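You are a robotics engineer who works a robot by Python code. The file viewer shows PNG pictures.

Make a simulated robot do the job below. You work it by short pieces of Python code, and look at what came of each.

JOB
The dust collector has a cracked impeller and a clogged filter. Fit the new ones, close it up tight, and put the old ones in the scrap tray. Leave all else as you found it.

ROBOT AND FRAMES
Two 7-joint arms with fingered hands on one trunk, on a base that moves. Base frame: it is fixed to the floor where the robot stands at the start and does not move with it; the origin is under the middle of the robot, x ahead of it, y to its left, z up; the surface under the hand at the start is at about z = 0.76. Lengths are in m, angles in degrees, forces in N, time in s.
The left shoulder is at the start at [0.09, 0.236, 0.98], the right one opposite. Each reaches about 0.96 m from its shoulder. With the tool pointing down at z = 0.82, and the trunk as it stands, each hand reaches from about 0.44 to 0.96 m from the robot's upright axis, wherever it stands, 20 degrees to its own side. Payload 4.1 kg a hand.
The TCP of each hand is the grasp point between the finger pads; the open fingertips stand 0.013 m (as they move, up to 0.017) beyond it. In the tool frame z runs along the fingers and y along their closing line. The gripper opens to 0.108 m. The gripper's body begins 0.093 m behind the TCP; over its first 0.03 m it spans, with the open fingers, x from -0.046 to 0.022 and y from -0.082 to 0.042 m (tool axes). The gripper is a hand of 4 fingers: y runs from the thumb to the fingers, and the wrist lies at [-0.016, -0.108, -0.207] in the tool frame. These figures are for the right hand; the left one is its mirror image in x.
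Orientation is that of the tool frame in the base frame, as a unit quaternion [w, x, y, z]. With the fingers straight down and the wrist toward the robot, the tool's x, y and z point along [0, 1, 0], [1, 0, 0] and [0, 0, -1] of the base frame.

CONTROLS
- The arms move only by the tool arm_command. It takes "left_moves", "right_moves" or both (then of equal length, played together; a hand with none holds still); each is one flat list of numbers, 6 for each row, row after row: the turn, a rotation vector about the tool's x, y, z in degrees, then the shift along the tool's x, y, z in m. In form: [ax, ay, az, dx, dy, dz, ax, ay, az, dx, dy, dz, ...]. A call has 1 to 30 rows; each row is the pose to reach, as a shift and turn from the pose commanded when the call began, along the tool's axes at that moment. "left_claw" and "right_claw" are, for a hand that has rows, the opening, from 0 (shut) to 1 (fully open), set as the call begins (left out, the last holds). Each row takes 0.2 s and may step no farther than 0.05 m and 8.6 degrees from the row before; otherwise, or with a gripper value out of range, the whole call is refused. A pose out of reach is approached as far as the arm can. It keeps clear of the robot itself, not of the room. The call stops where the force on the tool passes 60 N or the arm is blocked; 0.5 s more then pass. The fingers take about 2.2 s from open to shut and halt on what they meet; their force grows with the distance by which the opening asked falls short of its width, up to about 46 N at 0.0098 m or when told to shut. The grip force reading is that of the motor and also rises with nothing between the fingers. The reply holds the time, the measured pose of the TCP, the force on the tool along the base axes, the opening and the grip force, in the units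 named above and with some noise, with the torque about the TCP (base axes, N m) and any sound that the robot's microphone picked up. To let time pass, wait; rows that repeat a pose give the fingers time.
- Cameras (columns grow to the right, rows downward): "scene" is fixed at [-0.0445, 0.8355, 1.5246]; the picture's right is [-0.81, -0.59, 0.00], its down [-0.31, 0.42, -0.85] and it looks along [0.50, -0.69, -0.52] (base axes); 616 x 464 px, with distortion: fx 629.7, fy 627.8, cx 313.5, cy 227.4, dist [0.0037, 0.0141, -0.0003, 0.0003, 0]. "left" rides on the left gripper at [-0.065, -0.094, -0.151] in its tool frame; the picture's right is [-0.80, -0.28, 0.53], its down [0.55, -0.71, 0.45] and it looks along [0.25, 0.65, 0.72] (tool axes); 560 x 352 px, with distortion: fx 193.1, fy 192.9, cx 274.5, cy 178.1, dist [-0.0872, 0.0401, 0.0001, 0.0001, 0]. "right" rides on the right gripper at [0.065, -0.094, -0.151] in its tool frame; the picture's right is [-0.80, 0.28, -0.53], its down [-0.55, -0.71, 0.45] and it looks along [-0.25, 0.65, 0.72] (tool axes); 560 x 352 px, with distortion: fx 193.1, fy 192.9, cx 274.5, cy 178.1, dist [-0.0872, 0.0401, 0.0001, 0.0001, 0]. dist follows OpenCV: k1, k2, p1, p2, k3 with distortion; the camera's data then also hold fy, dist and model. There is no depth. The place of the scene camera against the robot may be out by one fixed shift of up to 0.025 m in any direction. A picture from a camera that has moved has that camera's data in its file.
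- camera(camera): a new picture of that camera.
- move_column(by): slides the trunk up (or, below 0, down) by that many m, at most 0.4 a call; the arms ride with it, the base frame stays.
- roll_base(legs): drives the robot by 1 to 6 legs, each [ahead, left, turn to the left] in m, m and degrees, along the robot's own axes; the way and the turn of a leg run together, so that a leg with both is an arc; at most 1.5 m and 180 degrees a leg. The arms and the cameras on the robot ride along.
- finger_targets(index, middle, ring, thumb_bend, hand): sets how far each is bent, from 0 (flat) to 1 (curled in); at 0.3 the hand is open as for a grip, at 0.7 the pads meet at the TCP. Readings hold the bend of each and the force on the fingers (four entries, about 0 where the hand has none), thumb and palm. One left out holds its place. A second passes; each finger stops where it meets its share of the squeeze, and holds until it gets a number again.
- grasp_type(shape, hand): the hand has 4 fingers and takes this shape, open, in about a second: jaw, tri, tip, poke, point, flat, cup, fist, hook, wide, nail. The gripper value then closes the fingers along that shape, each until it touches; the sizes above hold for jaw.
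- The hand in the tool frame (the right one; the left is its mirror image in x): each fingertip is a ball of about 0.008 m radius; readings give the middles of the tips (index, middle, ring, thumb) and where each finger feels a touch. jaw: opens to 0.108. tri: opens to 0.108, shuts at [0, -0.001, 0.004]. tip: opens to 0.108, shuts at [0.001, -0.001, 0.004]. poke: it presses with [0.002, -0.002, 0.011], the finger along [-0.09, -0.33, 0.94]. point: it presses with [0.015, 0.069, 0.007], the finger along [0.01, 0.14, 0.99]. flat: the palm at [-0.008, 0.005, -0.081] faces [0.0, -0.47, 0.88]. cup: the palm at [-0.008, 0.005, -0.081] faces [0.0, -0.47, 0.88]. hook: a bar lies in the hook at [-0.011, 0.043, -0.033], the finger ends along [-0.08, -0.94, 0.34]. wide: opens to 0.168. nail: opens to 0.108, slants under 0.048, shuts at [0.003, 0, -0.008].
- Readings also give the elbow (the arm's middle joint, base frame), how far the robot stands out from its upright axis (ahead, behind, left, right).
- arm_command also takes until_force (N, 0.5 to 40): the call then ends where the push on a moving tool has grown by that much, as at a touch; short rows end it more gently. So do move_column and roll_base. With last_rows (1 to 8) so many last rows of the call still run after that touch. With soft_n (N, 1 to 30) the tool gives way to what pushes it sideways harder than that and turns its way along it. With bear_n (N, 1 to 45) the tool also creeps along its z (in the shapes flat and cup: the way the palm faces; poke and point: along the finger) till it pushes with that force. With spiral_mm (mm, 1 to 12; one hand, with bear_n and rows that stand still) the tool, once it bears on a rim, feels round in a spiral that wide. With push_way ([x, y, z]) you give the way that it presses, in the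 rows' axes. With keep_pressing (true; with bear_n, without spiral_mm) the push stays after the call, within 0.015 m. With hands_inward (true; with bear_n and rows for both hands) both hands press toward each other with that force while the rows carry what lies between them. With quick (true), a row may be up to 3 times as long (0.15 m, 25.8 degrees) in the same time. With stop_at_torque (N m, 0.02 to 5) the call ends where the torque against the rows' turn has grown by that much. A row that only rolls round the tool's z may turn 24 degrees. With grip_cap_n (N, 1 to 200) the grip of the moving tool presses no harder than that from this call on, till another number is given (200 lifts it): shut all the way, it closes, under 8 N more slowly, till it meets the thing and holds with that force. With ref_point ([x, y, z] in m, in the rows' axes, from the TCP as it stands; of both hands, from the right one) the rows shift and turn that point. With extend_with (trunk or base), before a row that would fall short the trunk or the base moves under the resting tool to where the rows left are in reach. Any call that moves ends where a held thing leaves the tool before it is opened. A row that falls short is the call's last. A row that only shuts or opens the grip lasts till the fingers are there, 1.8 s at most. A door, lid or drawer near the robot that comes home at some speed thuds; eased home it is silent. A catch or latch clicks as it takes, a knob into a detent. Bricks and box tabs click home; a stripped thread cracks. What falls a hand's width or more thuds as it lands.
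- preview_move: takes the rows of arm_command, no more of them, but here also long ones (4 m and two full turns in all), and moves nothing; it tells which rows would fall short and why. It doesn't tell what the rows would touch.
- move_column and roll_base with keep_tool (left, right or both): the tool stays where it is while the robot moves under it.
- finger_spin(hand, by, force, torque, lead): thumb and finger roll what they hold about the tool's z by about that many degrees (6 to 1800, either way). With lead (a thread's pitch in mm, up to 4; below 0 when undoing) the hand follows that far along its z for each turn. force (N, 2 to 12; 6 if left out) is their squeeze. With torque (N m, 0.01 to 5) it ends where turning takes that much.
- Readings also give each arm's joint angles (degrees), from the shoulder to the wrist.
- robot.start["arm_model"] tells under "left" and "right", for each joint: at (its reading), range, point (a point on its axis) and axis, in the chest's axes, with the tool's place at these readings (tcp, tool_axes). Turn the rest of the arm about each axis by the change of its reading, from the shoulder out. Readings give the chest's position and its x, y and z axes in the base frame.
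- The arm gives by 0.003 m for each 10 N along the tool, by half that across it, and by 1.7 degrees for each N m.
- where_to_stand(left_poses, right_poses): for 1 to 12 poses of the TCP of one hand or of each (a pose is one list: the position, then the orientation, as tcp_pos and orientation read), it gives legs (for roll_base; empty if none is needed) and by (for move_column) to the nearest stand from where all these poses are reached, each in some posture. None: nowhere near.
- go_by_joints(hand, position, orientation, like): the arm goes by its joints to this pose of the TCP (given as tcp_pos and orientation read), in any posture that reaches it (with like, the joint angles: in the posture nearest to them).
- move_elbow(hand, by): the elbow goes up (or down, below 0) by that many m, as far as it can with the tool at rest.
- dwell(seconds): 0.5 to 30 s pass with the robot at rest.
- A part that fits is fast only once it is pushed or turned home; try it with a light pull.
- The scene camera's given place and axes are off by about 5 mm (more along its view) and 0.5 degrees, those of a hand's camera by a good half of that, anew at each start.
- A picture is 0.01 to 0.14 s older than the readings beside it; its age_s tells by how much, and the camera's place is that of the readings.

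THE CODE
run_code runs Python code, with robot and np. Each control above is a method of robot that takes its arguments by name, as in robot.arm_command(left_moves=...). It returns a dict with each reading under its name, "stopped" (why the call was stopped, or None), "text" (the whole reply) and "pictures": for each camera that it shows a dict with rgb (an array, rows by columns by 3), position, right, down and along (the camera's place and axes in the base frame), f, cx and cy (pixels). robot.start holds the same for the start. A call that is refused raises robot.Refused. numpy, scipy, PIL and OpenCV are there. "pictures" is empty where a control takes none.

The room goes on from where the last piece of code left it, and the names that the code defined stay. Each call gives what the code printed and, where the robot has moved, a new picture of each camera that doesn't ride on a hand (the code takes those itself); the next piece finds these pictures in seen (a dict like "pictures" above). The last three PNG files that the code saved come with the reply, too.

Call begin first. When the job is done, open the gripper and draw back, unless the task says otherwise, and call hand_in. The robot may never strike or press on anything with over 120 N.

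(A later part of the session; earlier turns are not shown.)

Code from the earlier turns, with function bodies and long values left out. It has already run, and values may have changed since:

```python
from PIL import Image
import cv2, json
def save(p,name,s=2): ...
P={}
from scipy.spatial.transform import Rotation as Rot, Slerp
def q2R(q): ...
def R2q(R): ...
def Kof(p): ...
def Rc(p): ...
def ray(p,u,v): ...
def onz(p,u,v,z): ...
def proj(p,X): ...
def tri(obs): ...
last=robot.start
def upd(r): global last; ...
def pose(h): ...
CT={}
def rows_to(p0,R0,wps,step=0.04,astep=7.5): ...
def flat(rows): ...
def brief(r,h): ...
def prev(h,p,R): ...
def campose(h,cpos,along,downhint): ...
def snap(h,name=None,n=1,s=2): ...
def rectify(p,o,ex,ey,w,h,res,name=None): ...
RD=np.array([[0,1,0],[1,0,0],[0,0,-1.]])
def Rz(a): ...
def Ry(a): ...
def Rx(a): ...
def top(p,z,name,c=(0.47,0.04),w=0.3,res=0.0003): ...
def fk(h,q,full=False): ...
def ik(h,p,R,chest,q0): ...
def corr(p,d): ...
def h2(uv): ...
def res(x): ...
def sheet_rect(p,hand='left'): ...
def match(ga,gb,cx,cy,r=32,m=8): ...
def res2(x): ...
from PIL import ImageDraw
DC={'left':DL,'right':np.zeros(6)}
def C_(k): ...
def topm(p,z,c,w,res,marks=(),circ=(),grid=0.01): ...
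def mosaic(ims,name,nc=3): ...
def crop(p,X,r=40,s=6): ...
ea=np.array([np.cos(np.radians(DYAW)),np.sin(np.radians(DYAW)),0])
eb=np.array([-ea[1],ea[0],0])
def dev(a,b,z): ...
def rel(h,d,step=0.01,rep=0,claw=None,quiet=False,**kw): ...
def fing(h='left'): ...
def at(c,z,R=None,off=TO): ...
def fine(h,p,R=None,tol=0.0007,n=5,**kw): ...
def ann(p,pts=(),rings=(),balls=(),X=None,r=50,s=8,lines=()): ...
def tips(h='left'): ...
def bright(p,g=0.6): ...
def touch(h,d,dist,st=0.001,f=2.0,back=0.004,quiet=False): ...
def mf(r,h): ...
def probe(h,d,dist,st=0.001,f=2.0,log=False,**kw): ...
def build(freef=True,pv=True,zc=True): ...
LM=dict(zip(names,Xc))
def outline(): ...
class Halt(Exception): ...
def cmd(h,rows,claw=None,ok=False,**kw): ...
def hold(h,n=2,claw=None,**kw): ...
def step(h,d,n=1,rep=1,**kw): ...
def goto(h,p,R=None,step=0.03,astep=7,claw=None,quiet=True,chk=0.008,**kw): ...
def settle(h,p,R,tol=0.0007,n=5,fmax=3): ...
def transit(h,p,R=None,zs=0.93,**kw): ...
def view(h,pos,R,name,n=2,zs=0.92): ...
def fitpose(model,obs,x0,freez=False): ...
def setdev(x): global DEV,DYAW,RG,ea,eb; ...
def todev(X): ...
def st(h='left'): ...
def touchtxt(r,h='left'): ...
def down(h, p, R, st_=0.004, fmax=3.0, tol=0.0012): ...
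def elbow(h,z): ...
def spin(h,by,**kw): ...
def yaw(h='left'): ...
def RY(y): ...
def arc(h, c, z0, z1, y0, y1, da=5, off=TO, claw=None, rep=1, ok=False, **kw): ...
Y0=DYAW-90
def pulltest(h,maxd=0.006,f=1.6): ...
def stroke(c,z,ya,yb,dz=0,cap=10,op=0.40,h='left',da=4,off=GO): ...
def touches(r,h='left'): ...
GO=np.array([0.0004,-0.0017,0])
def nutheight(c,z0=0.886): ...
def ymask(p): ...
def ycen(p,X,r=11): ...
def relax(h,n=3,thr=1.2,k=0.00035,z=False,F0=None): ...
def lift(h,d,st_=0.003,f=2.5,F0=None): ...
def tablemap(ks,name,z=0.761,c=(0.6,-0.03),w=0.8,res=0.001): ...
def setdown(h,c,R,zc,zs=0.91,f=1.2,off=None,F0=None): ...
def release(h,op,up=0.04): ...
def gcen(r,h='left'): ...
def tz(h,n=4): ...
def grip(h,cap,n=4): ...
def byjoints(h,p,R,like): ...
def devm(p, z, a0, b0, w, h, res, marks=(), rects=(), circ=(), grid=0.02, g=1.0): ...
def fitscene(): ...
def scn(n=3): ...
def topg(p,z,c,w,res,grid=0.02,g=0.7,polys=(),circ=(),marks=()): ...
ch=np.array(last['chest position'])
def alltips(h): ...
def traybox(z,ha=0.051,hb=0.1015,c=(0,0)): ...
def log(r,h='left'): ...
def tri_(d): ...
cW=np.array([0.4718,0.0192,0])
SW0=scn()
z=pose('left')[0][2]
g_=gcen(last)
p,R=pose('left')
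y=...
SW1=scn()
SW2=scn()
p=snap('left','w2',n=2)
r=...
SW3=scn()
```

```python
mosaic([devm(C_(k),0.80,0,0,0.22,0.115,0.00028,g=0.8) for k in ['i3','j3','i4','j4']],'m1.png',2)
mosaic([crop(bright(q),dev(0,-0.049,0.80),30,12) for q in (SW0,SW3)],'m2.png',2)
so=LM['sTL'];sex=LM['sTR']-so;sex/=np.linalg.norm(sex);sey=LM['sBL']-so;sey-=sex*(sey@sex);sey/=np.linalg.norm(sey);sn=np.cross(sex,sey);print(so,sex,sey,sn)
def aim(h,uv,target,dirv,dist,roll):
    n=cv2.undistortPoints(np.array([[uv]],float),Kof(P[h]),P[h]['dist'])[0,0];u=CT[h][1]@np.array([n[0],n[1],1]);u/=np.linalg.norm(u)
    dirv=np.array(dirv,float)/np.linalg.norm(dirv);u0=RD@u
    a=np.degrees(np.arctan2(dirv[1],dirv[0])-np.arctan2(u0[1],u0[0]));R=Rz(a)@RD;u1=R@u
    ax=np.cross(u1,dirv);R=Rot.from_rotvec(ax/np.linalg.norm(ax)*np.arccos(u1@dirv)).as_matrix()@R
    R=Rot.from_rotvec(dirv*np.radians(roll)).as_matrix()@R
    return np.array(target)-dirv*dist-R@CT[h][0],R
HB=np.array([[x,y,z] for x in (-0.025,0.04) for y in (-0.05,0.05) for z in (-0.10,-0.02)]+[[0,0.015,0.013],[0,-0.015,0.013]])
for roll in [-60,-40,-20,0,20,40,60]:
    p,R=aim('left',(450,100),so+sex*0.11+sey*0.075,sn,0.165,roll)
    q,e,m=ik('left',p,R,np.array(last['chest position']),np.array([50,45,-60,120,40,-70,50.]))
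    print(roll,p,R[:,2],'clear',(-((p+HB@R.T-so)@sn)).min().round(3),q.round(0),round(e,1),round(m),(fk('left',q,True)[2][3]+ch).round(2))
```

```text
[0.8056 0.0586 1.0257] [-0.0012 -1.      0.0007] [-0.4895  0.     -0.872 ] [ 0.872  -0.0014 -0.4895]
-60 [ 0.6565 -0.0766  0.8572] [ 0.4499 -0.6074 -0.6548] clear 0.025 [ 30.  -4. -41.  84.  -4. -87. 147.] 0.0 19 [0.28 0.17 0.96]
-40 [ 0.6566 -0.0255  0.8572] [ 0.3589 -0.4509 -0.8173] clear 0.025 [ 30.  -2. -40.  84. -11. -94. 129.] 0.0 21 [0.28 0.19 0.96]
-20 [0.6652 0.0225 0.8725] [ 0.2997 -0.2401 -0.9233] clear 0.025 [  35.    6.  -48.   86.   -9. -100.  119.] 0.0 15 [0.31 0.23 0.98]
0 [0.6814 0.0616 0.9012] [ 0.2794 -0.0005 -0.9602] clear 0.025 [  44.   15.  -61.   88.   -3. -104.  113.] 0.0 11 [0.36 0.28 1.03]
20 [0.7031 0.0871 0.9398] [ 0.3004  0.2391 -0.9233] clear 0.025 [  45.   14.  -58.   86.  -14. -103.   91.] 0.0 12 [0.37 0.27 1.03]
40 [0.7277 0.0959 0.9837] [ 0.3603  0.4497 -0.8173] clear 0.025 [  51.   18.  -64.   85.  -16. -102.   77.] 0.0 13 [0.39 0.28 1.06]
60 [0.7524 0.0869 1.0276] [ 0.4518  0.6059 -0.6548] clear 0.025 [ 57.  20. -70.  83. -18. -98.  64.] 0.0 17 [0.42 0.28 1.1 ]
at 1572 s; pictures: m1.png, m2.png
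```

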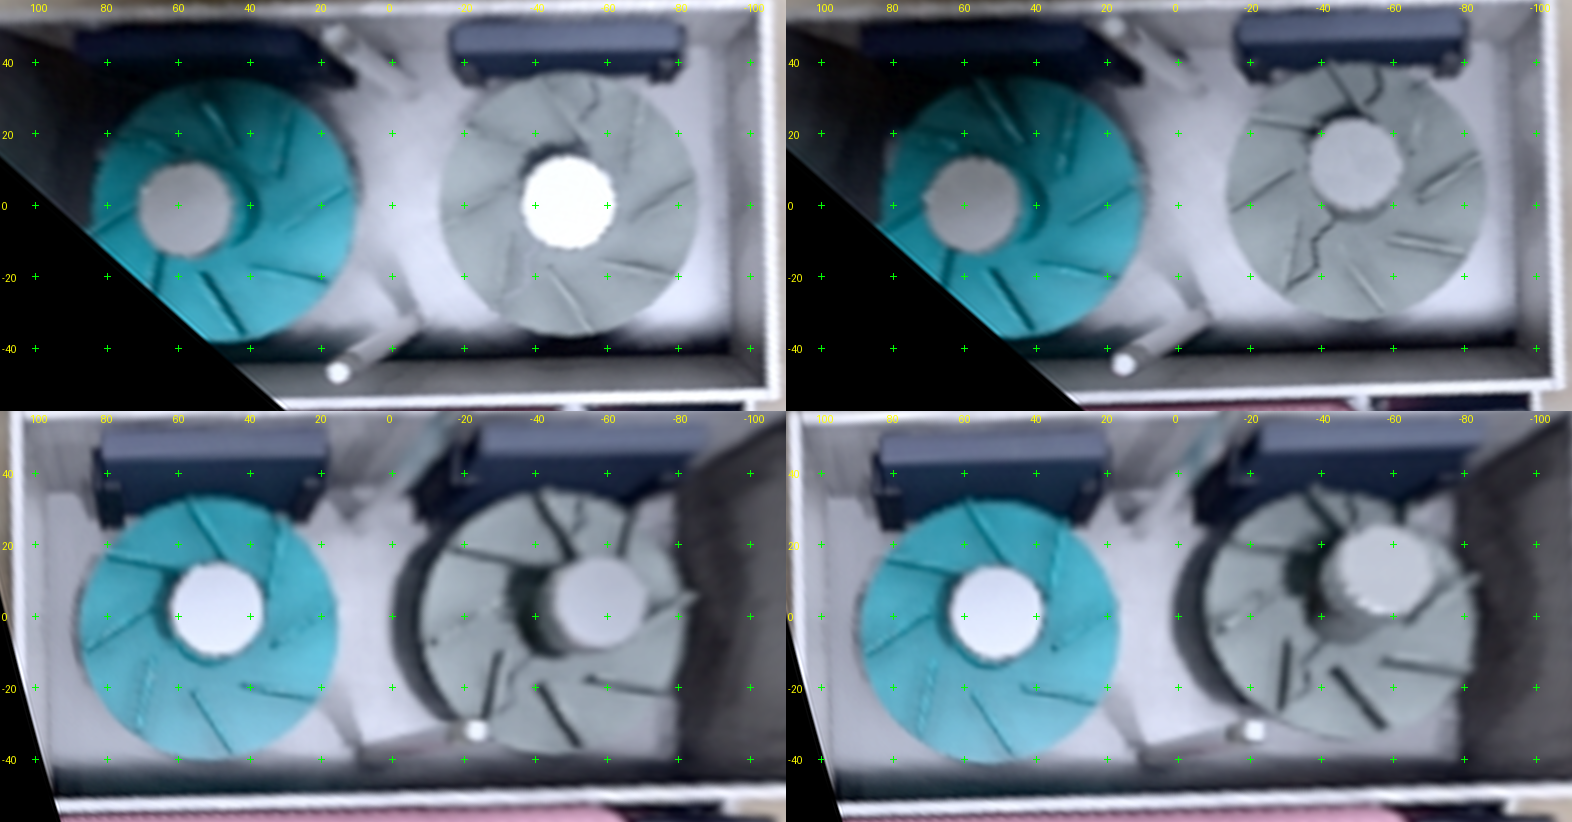

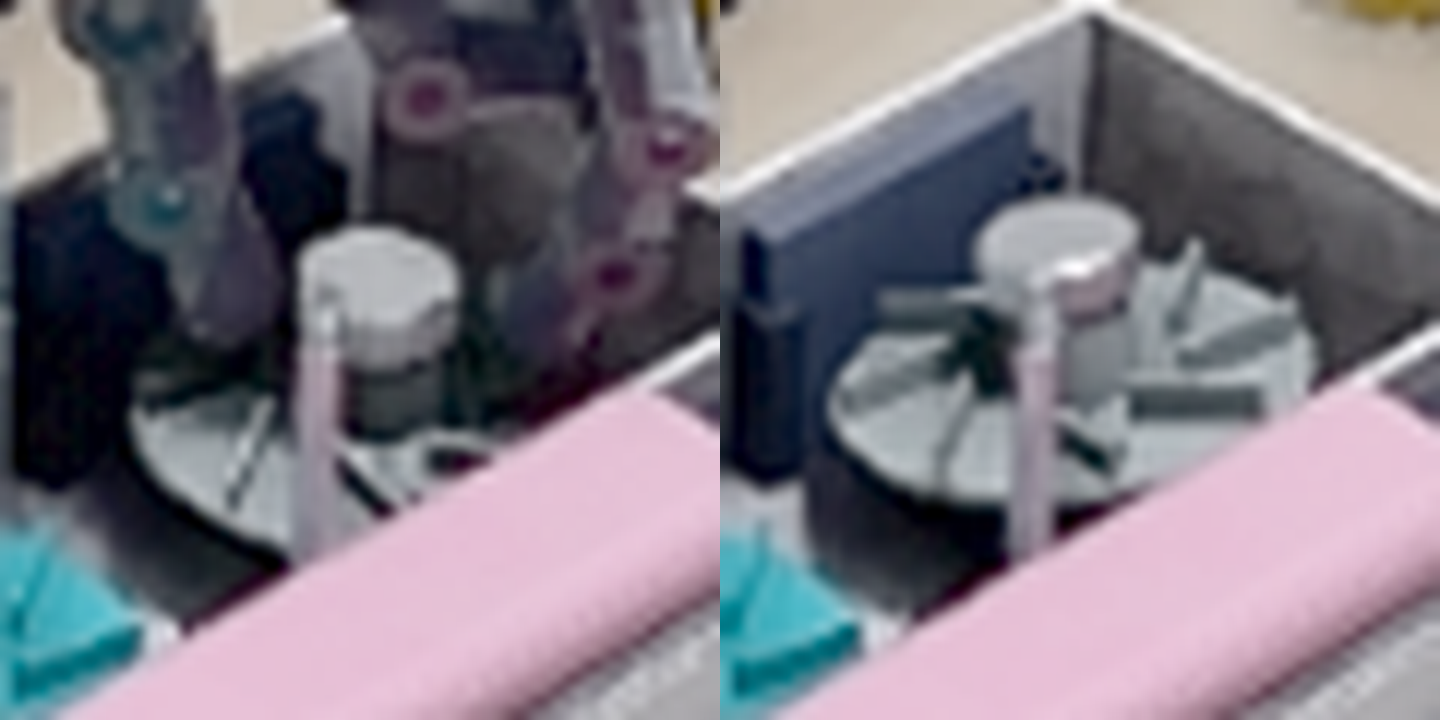

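```python
upd(robot.grasp_type(shape='fist',hand='left'))
def sheetshot(u,v,name,d=0.16,w=0.17,h=0.10):
    p,R=aim('left',(450,100),so+sex*u+sey*v,sn,d,0)
    goto('left',p-sn*0.06,R);goto('left',p,R,step=0.015);upd(robot.dwell(seconds=0.5))
    q=snap('left',name,n=6);q['h']='left'
    goto('left',p-sn*0.06,R)
    return Image.fromarray(rectify(C_(name),so+sex*(u-w/2)+sey*(v-h/2),sex,sey,w,h,0.00011))
goto('left',[0.56,0.09,0.95],RY(-40))
im=sheetshot(0.088,0.075,'sh1');im.save('m1.png');print(last['left_joint angles'],last['left_elbow'])
```

```text
[49.6, 26.0, -71.3, 105.4, 8.9, -112.8, 125.5] [0.3844, 0.3346, 1.0682]
at 1583 s; pictures: scene, sh1.png, m1.png
```

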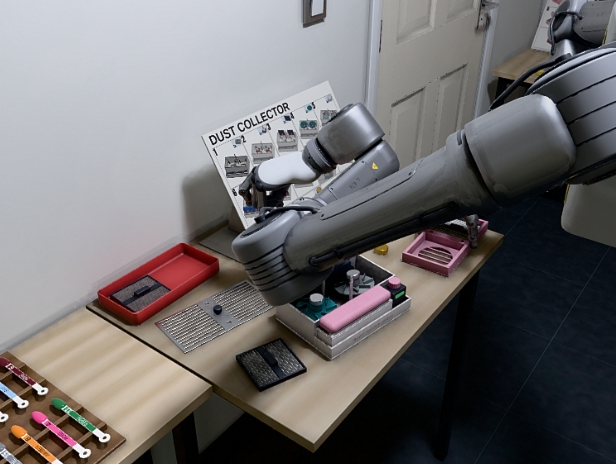

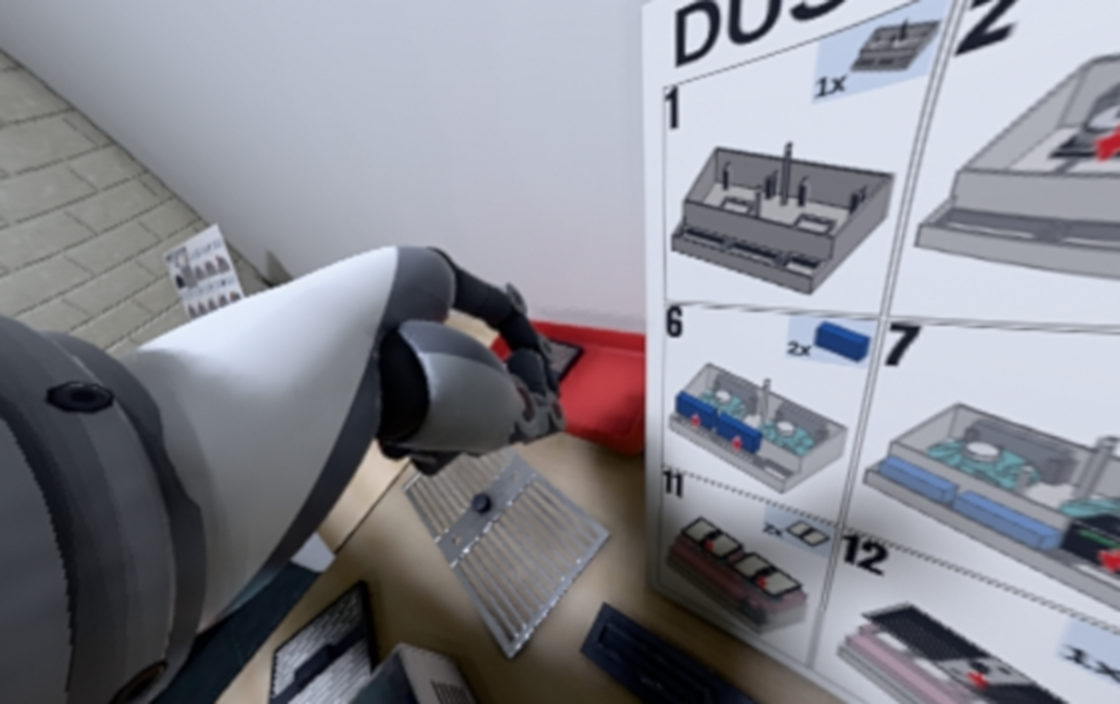

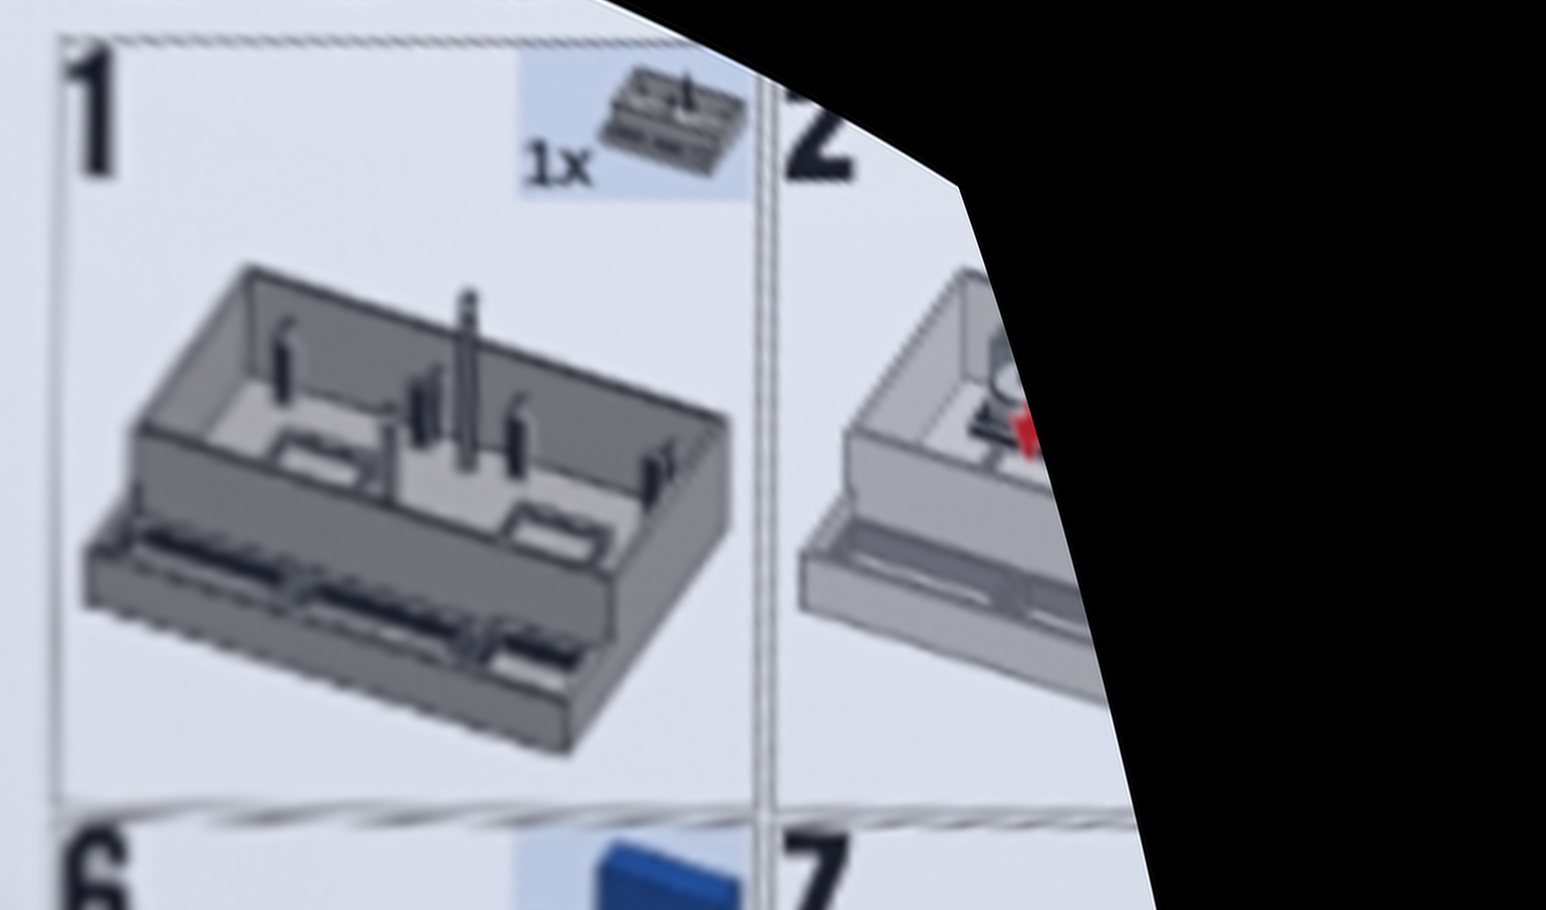

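```python
def sheetshot(u,v,name,d=0.16,w=0.10,h=0.095,uv=(450,100)):
    p,R=aim('left',uv,so+sex*u+sey*v,sn,d,0)
    goto('left',p-sn*0.05,R);goto('left',p,R,step=0.015);upd(robot.dwell(seconds=0.5))
    q=snap('left',name,n=6);q['h']='left'
    goto('left',p-sn*0.05,R)
    return Image.fromarray(rectify(C_(name),so+sex*(u-0.015-w/2)+sey*(v+0.012-h/2),sex,sey,w,h,0.00011))
a=sheetshot(0.145,0.058,'sh2');b=sheetshot(0.222,0.058,'sh3');mosaic([a,b],'m1.png',2);print(last['left_joint angles'],last['left_elbow'])
```

```text
[58.2, 8.3, -73.0, 87.3, 12.1, -113.9, 127.7] [0.4129, 0.2061, 1.0825]
at 1592 s; pictures: scene, sh2.png, sh3.png, m1.png
```

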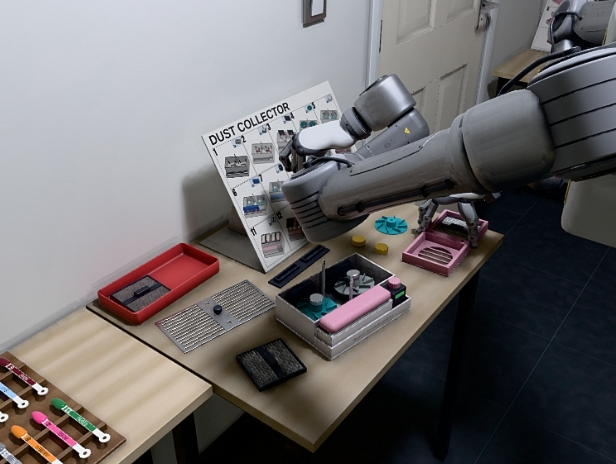

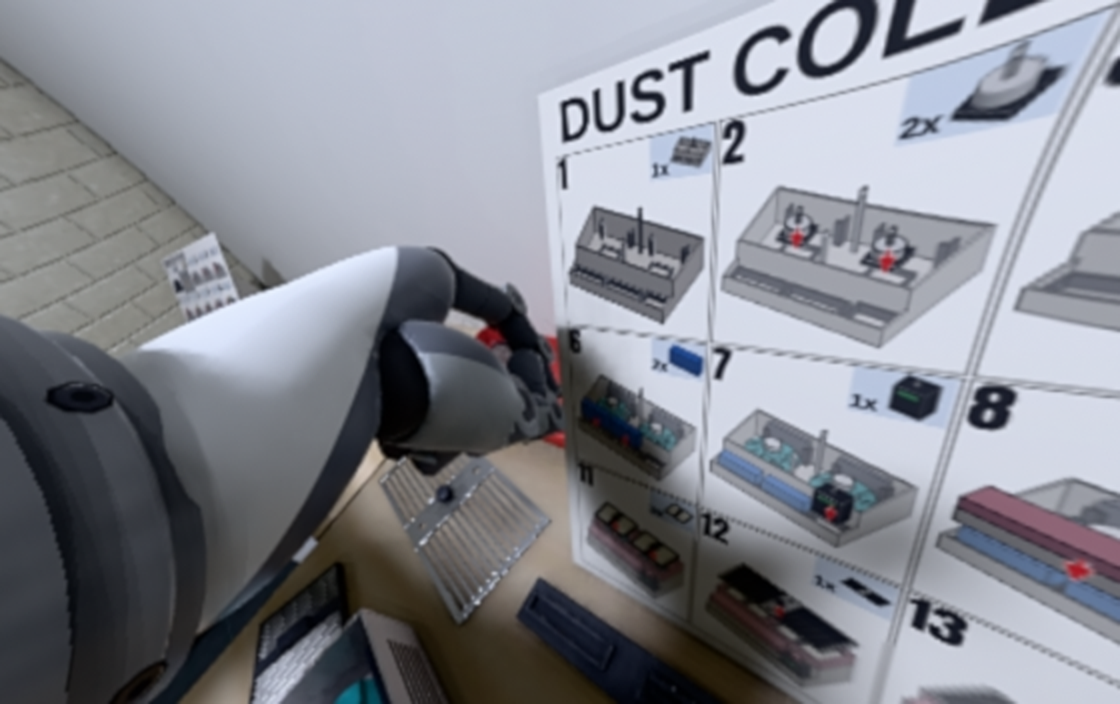

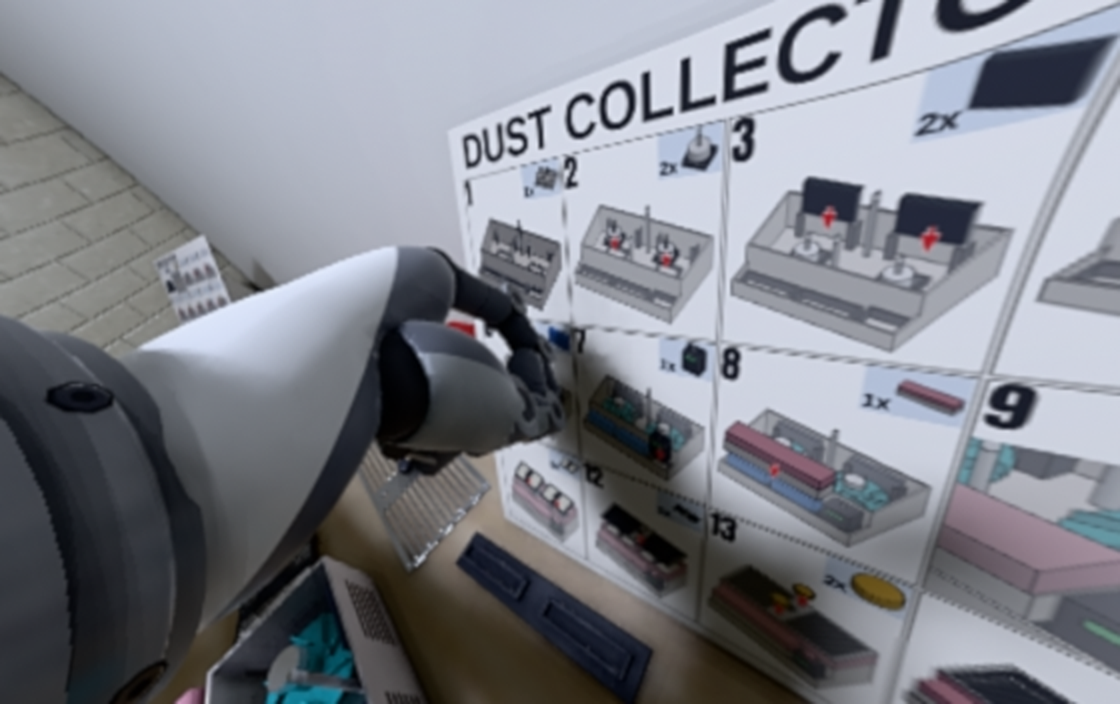

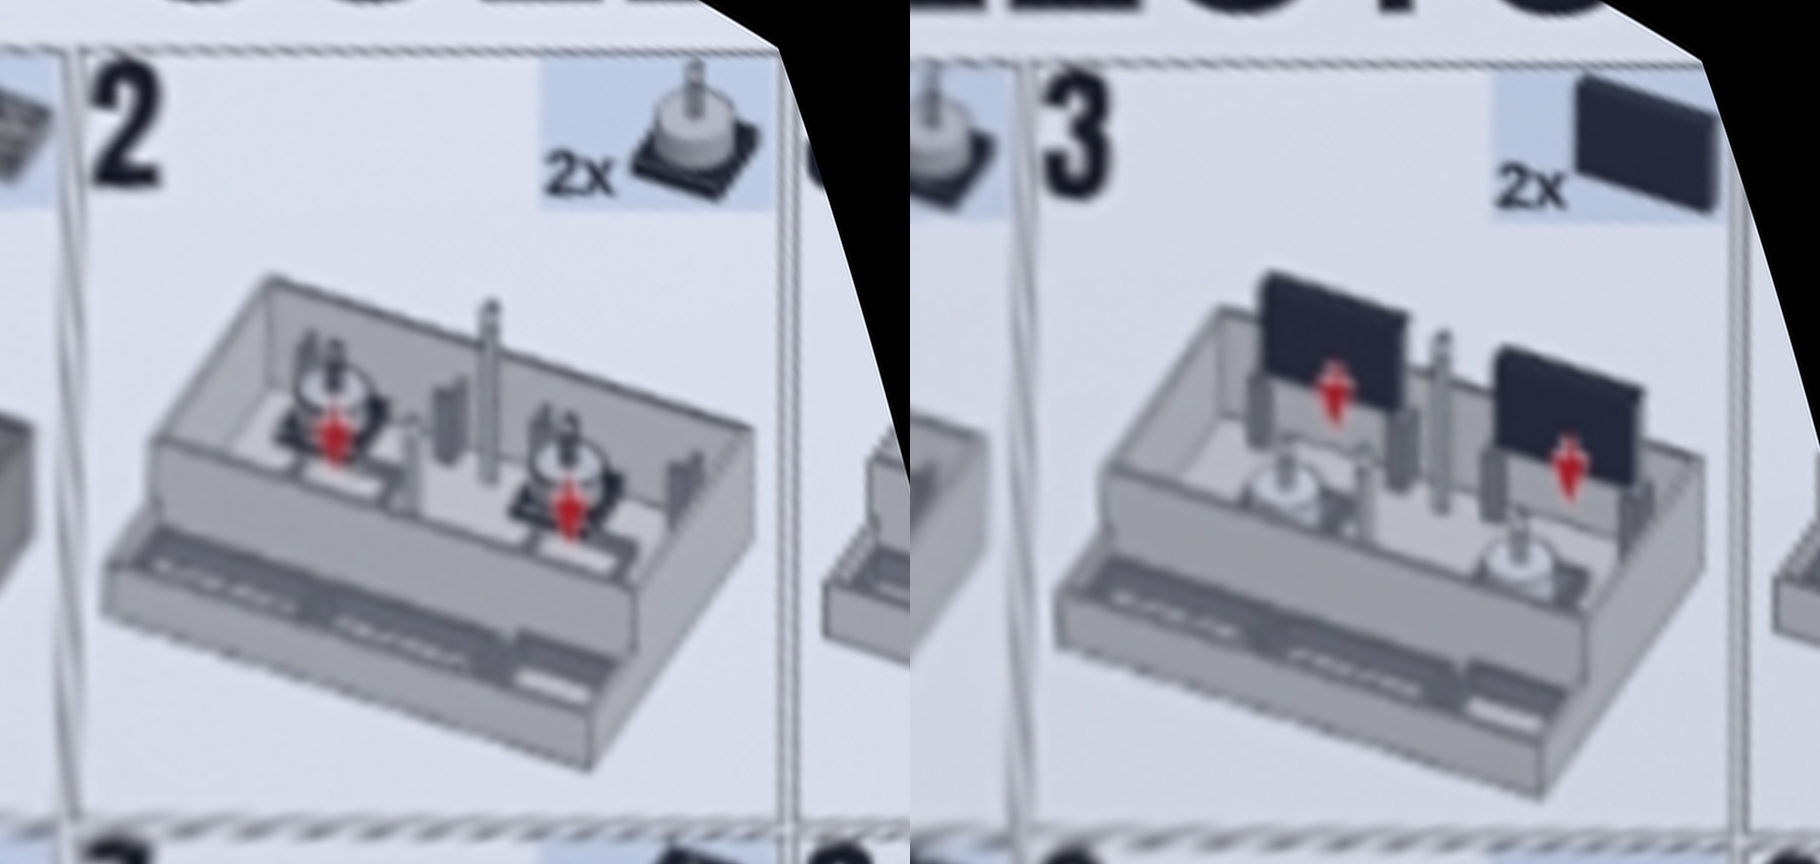

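```python
goto('left',[0.57,0.04,0.95],RY(-40))
elbow('left',1.2)
view('left',[0.545,0.0,0.90],Rz(-100)@Ry(10)@RD,'j1',zs=0.92,n=4)
view('left',[0.53,0.05,0.90],Rz(-5)@Ry(0)@RD,'j2',zs=0.90,n=4)
P['SW3']=SW3;P['SW0']=SW0
for k in ['SW3','SW0']: P[k]['h']='scene'
DC['scene']=np.zeros(6)
from scipy.ndimage import map_coordinates,gaussian_filter
def circ3(c,n,r,th):
    n=np.array(n,float)/np.linalg.norm(n);e1=ea-n*(ea@n);e1/=np.linalg.norm(e1);e2=np.cross(n,e1)
    return np.array(c)+r*(np.cos(th)[:,None]*e1+np.sin(th)[:,None]*e2)
TH=np.linspace(0,2*np.pi,73)
def rotor(x,hd=0.0235):
    n=np.array([0,0,1.])+np.tan(np.radians(x[3]))*ea+np.tan(np.radians(x[4]))*eb;n/=np.linalg.norm(n)
    top=dev(x[0],x[1],x[2]);return top,n,[circ3(top,n,0.012,TH),circ3(top-n*hd,n,0.0365,TH),circ3(top-n*0.009,n,0.012,TH)]
def showrot(x,ks,name,r=48,s=6):
    top,n,cs=rotor(x);ims=[]
    for k in ks:
        q=bright(C_(k),0.7);rr=r if P[k].get('h')!='scene' else 32;ss=s if P[k].get('h')!='scene' else 9
        u0,v0=proj(q,top-n*0.015)[0];u0=int(u0-rr);v0=int(v0-rr)
        im=Image.fromarray(q['rgb']).crop((u0,v0,u0+2*rr,v0+2*rr)).resize((2*rr*ss,2*rr*ss),Image.LANCZOS);d=ImageDraw.Draw(im)
        for c in cs[:2]:
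            for u,v in (proj(q,c[::2])-[u0,v0]+0.5)*ss: d.ellipse([u-1.2,v-1.2,u+1.2,v+1.2],fill=(255,0,0))
        d.text((4,4),k,fill=(255,255,0));ims.append(im)
    mosaic(ims,name,3)
showrot([0.0005,-0.0495,0.8150,0,0],['i1','i2','i3','i4','w0','SW0'],'m1.png')
showrot([0.0105,-0.0495,0.818,13,0],['j1','j2','j3','j4','SW3'],'m2.png')
```

```text
elbow [0.3997, 0.4495, 1.2068] [64.5, 49.4, -84.3, 122.1, 34.9, -55.1, 62.1]
at 1604 s; pictures: scene, j2.png, m1.png, m2.png
```

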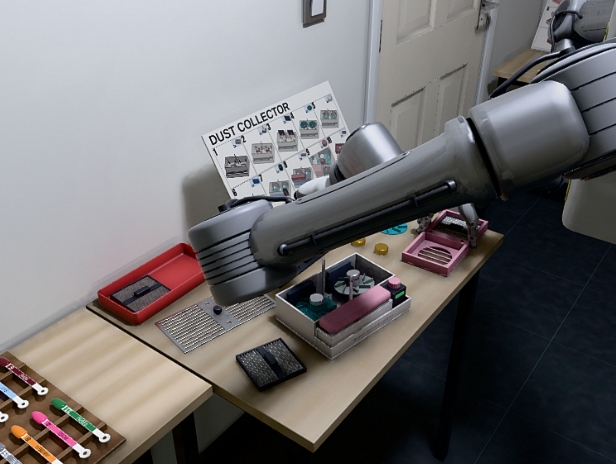

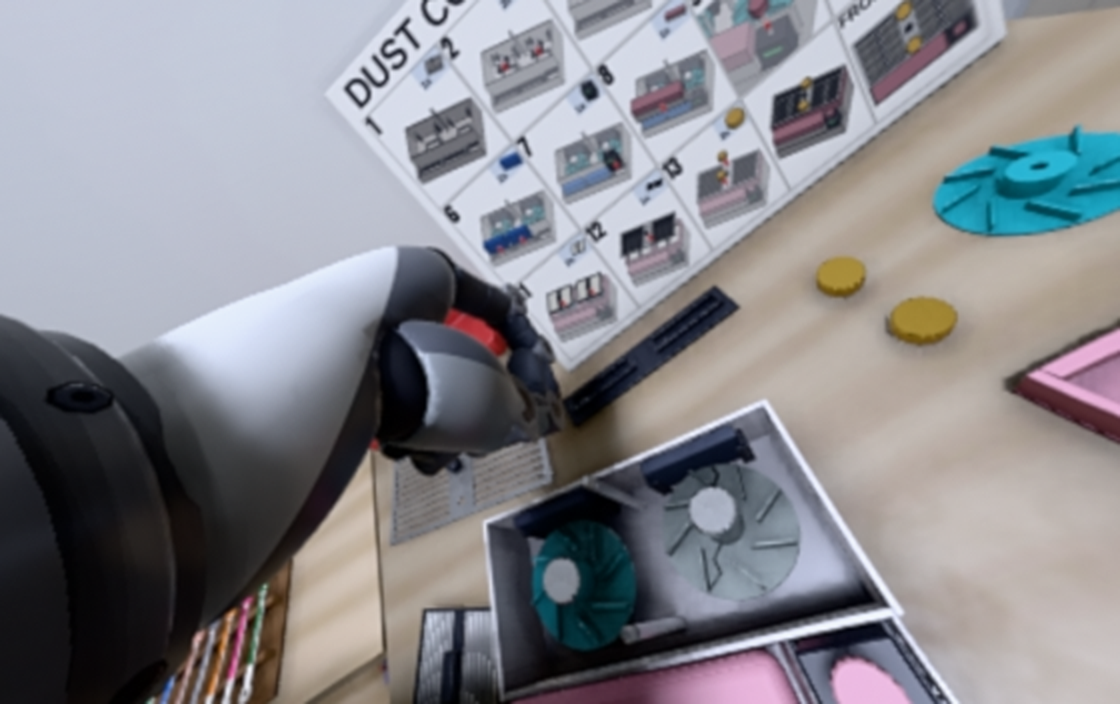

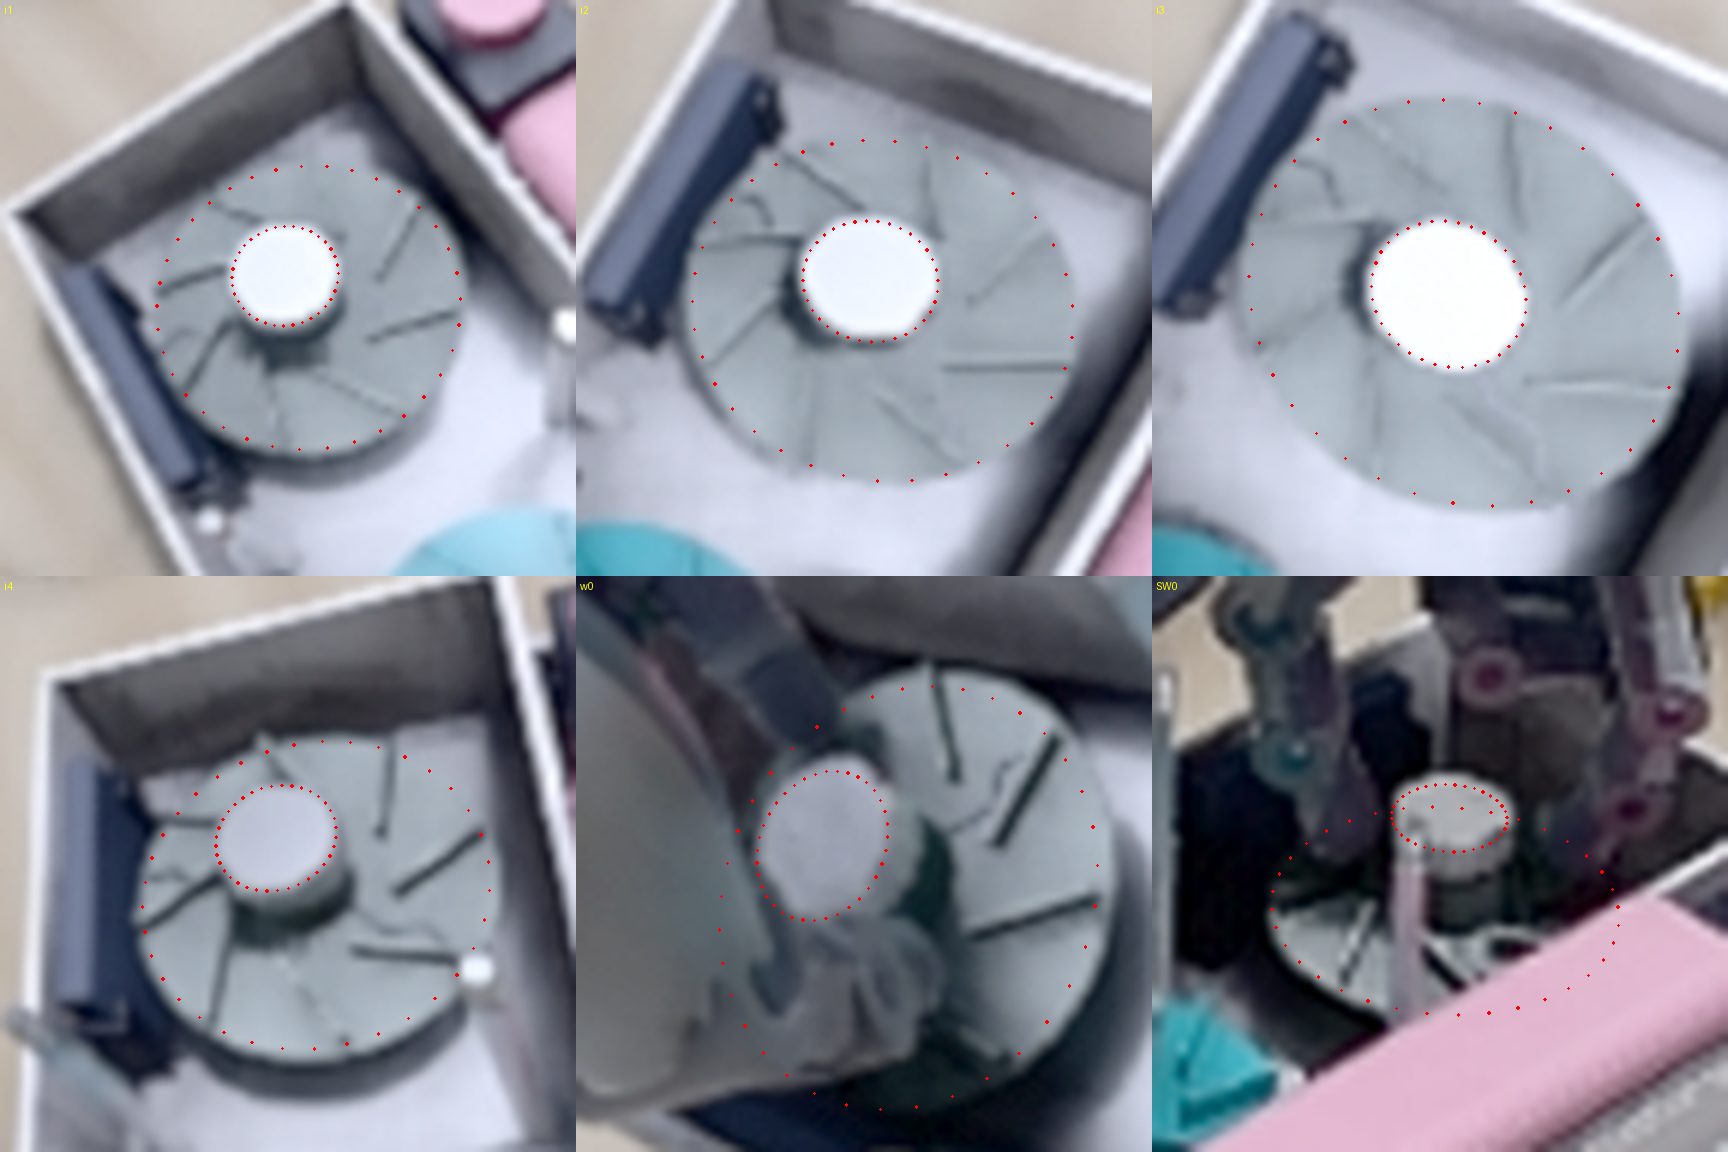

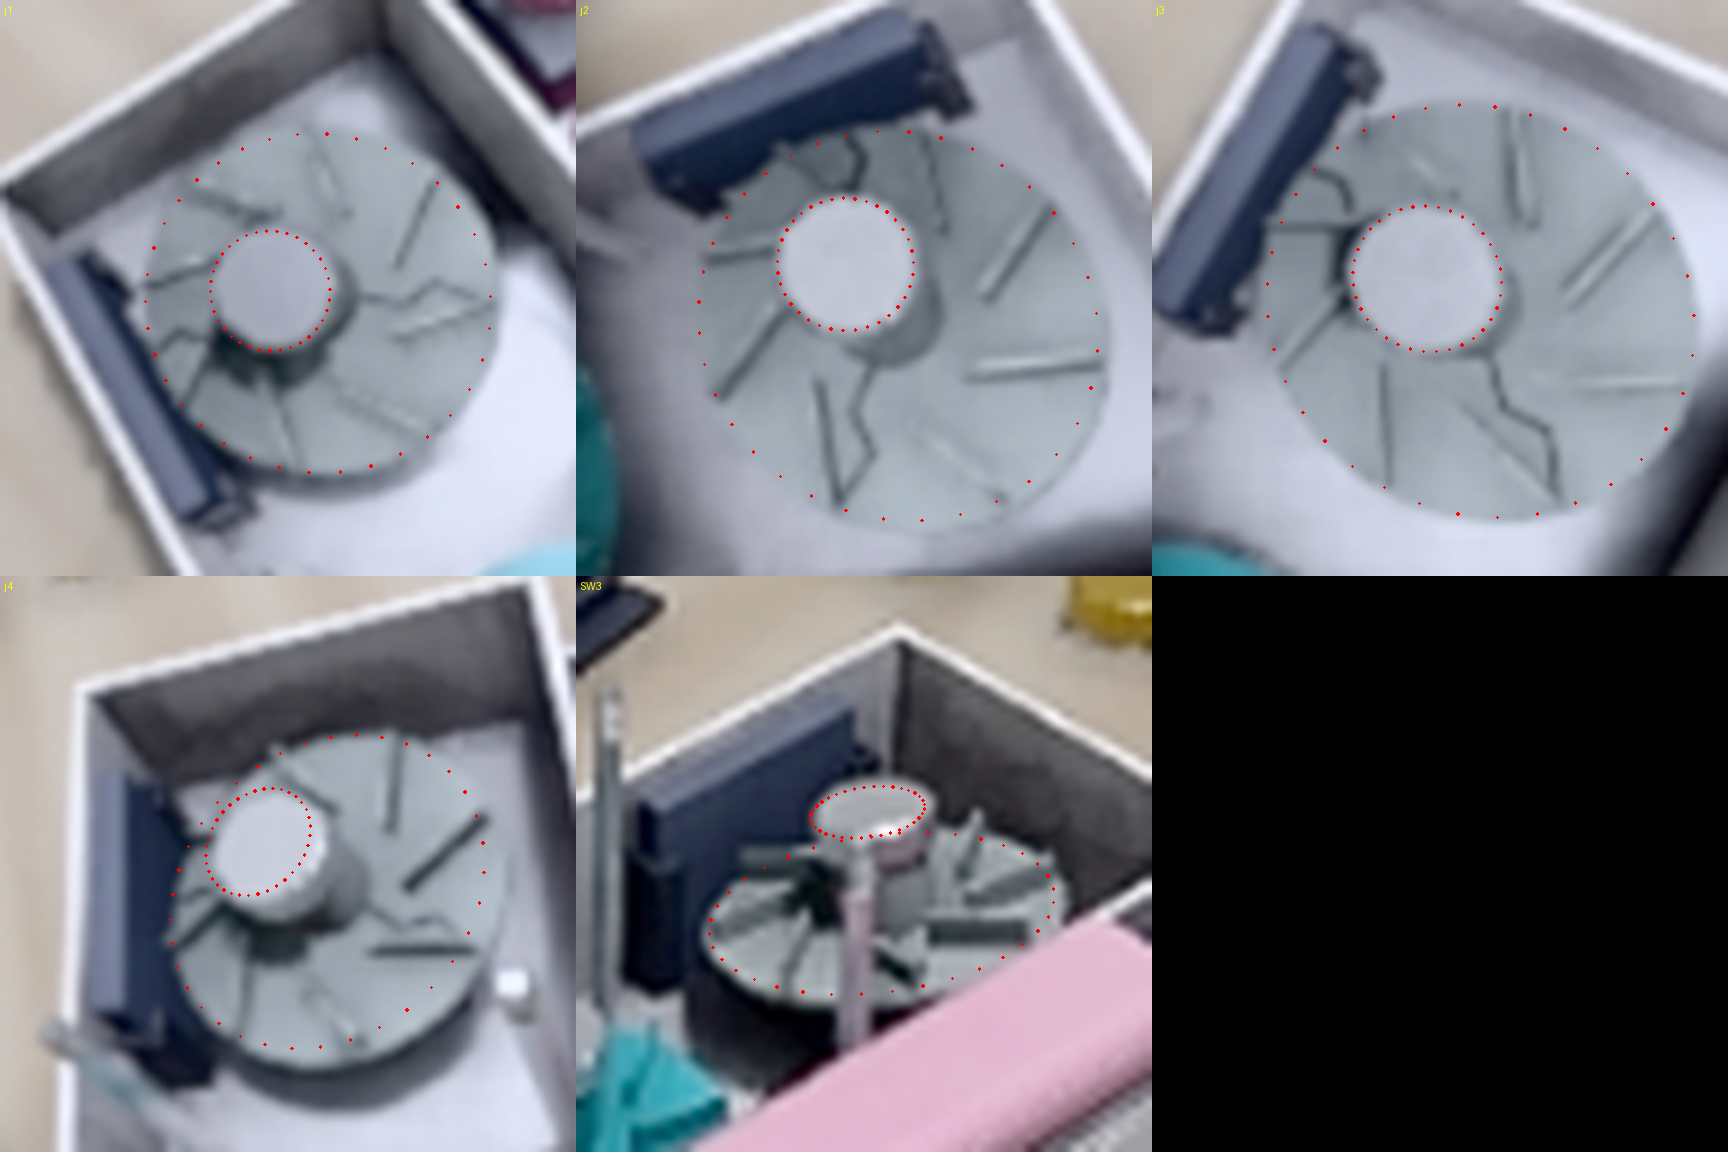

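```python
upd(robot.grasp_type(shape='tri',hand='left'));r=hold('left',2,0.30);print(r['left_fingertips'])
TILT=13.5
def Rtilt(t): return Rot.from_rotvec(eb*np.radians(t)).as_matrix()
top=dev(0.0108,-0.0495,0.8182);n_=Rtilt(TILT)@[0,0,1];print(n_,ea)
YW=Y0+8;RW=Rtilt(TILT)@RY(YW);TRO=np.array([-0.0005,-0.0005,0])
def along(d): return top+n_*d-RW@TRO
transit('left',along(0.085),RW,zs=0.90);elbow('left',1.2)
goto('left',along(0.045),RW,step=0.01)
fine('left',along(0.025),RW,step=0.01)
print(down('left',along(0.008),RW,st_=0.003,fmax=1.0))
p=snap('left','w3',n=2);a=scn()
print(down('left',along(-0.0005),RW,st_=0.002,fmax=1.0));st();touchtxt(last)
p=snap('left','w4',n=2);b=scn()
mosaic([crop(bright(q),dev(0,-0.049,0.815),36,10) for q in (a,b)]+[crop(bright(C_(k),0.5),top,45,8) for k in ['w3','w4']],'m1.png',2)
```

```text
[[-0.0092, 0.0243, 0.0047], [0.0092, 0.024, 0.0039], [0.026, -0.0074, -0.0604], [0.001, -0.023, 0.0024]]
[ 0.2277 -0.0514  0.9724] [ 0.9754 -0.2204  0.    ]
elbow [0.4261, 0.3974, 1.2098] [67.2, 41.8, -80.6, 106.8, 99.2, -49.1, -23.0]
left at [0.4877 0.0142 0.8435] err mm [ 0.  -0.6  1.1] F [0.1, 0.3, -0.3] elbow [0.4149, 0.4005, 1.1678]
True
True
left tcp [0.4812 0.0168 0.818 ] mid(tool) [-3.7  0.2  3.8] mid(base) [0.4767 0.0171 0.8152] w 0.033 ff [0.1, 0.1, 0.0, 0.0, 0.0, 0.1] F [1.2, -0.2, 0.7] T [-0.02, -0.02, 0.05] t 1629.7
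at 1630 s; pictures: scene, w3.png, w4.png, m1.png
```

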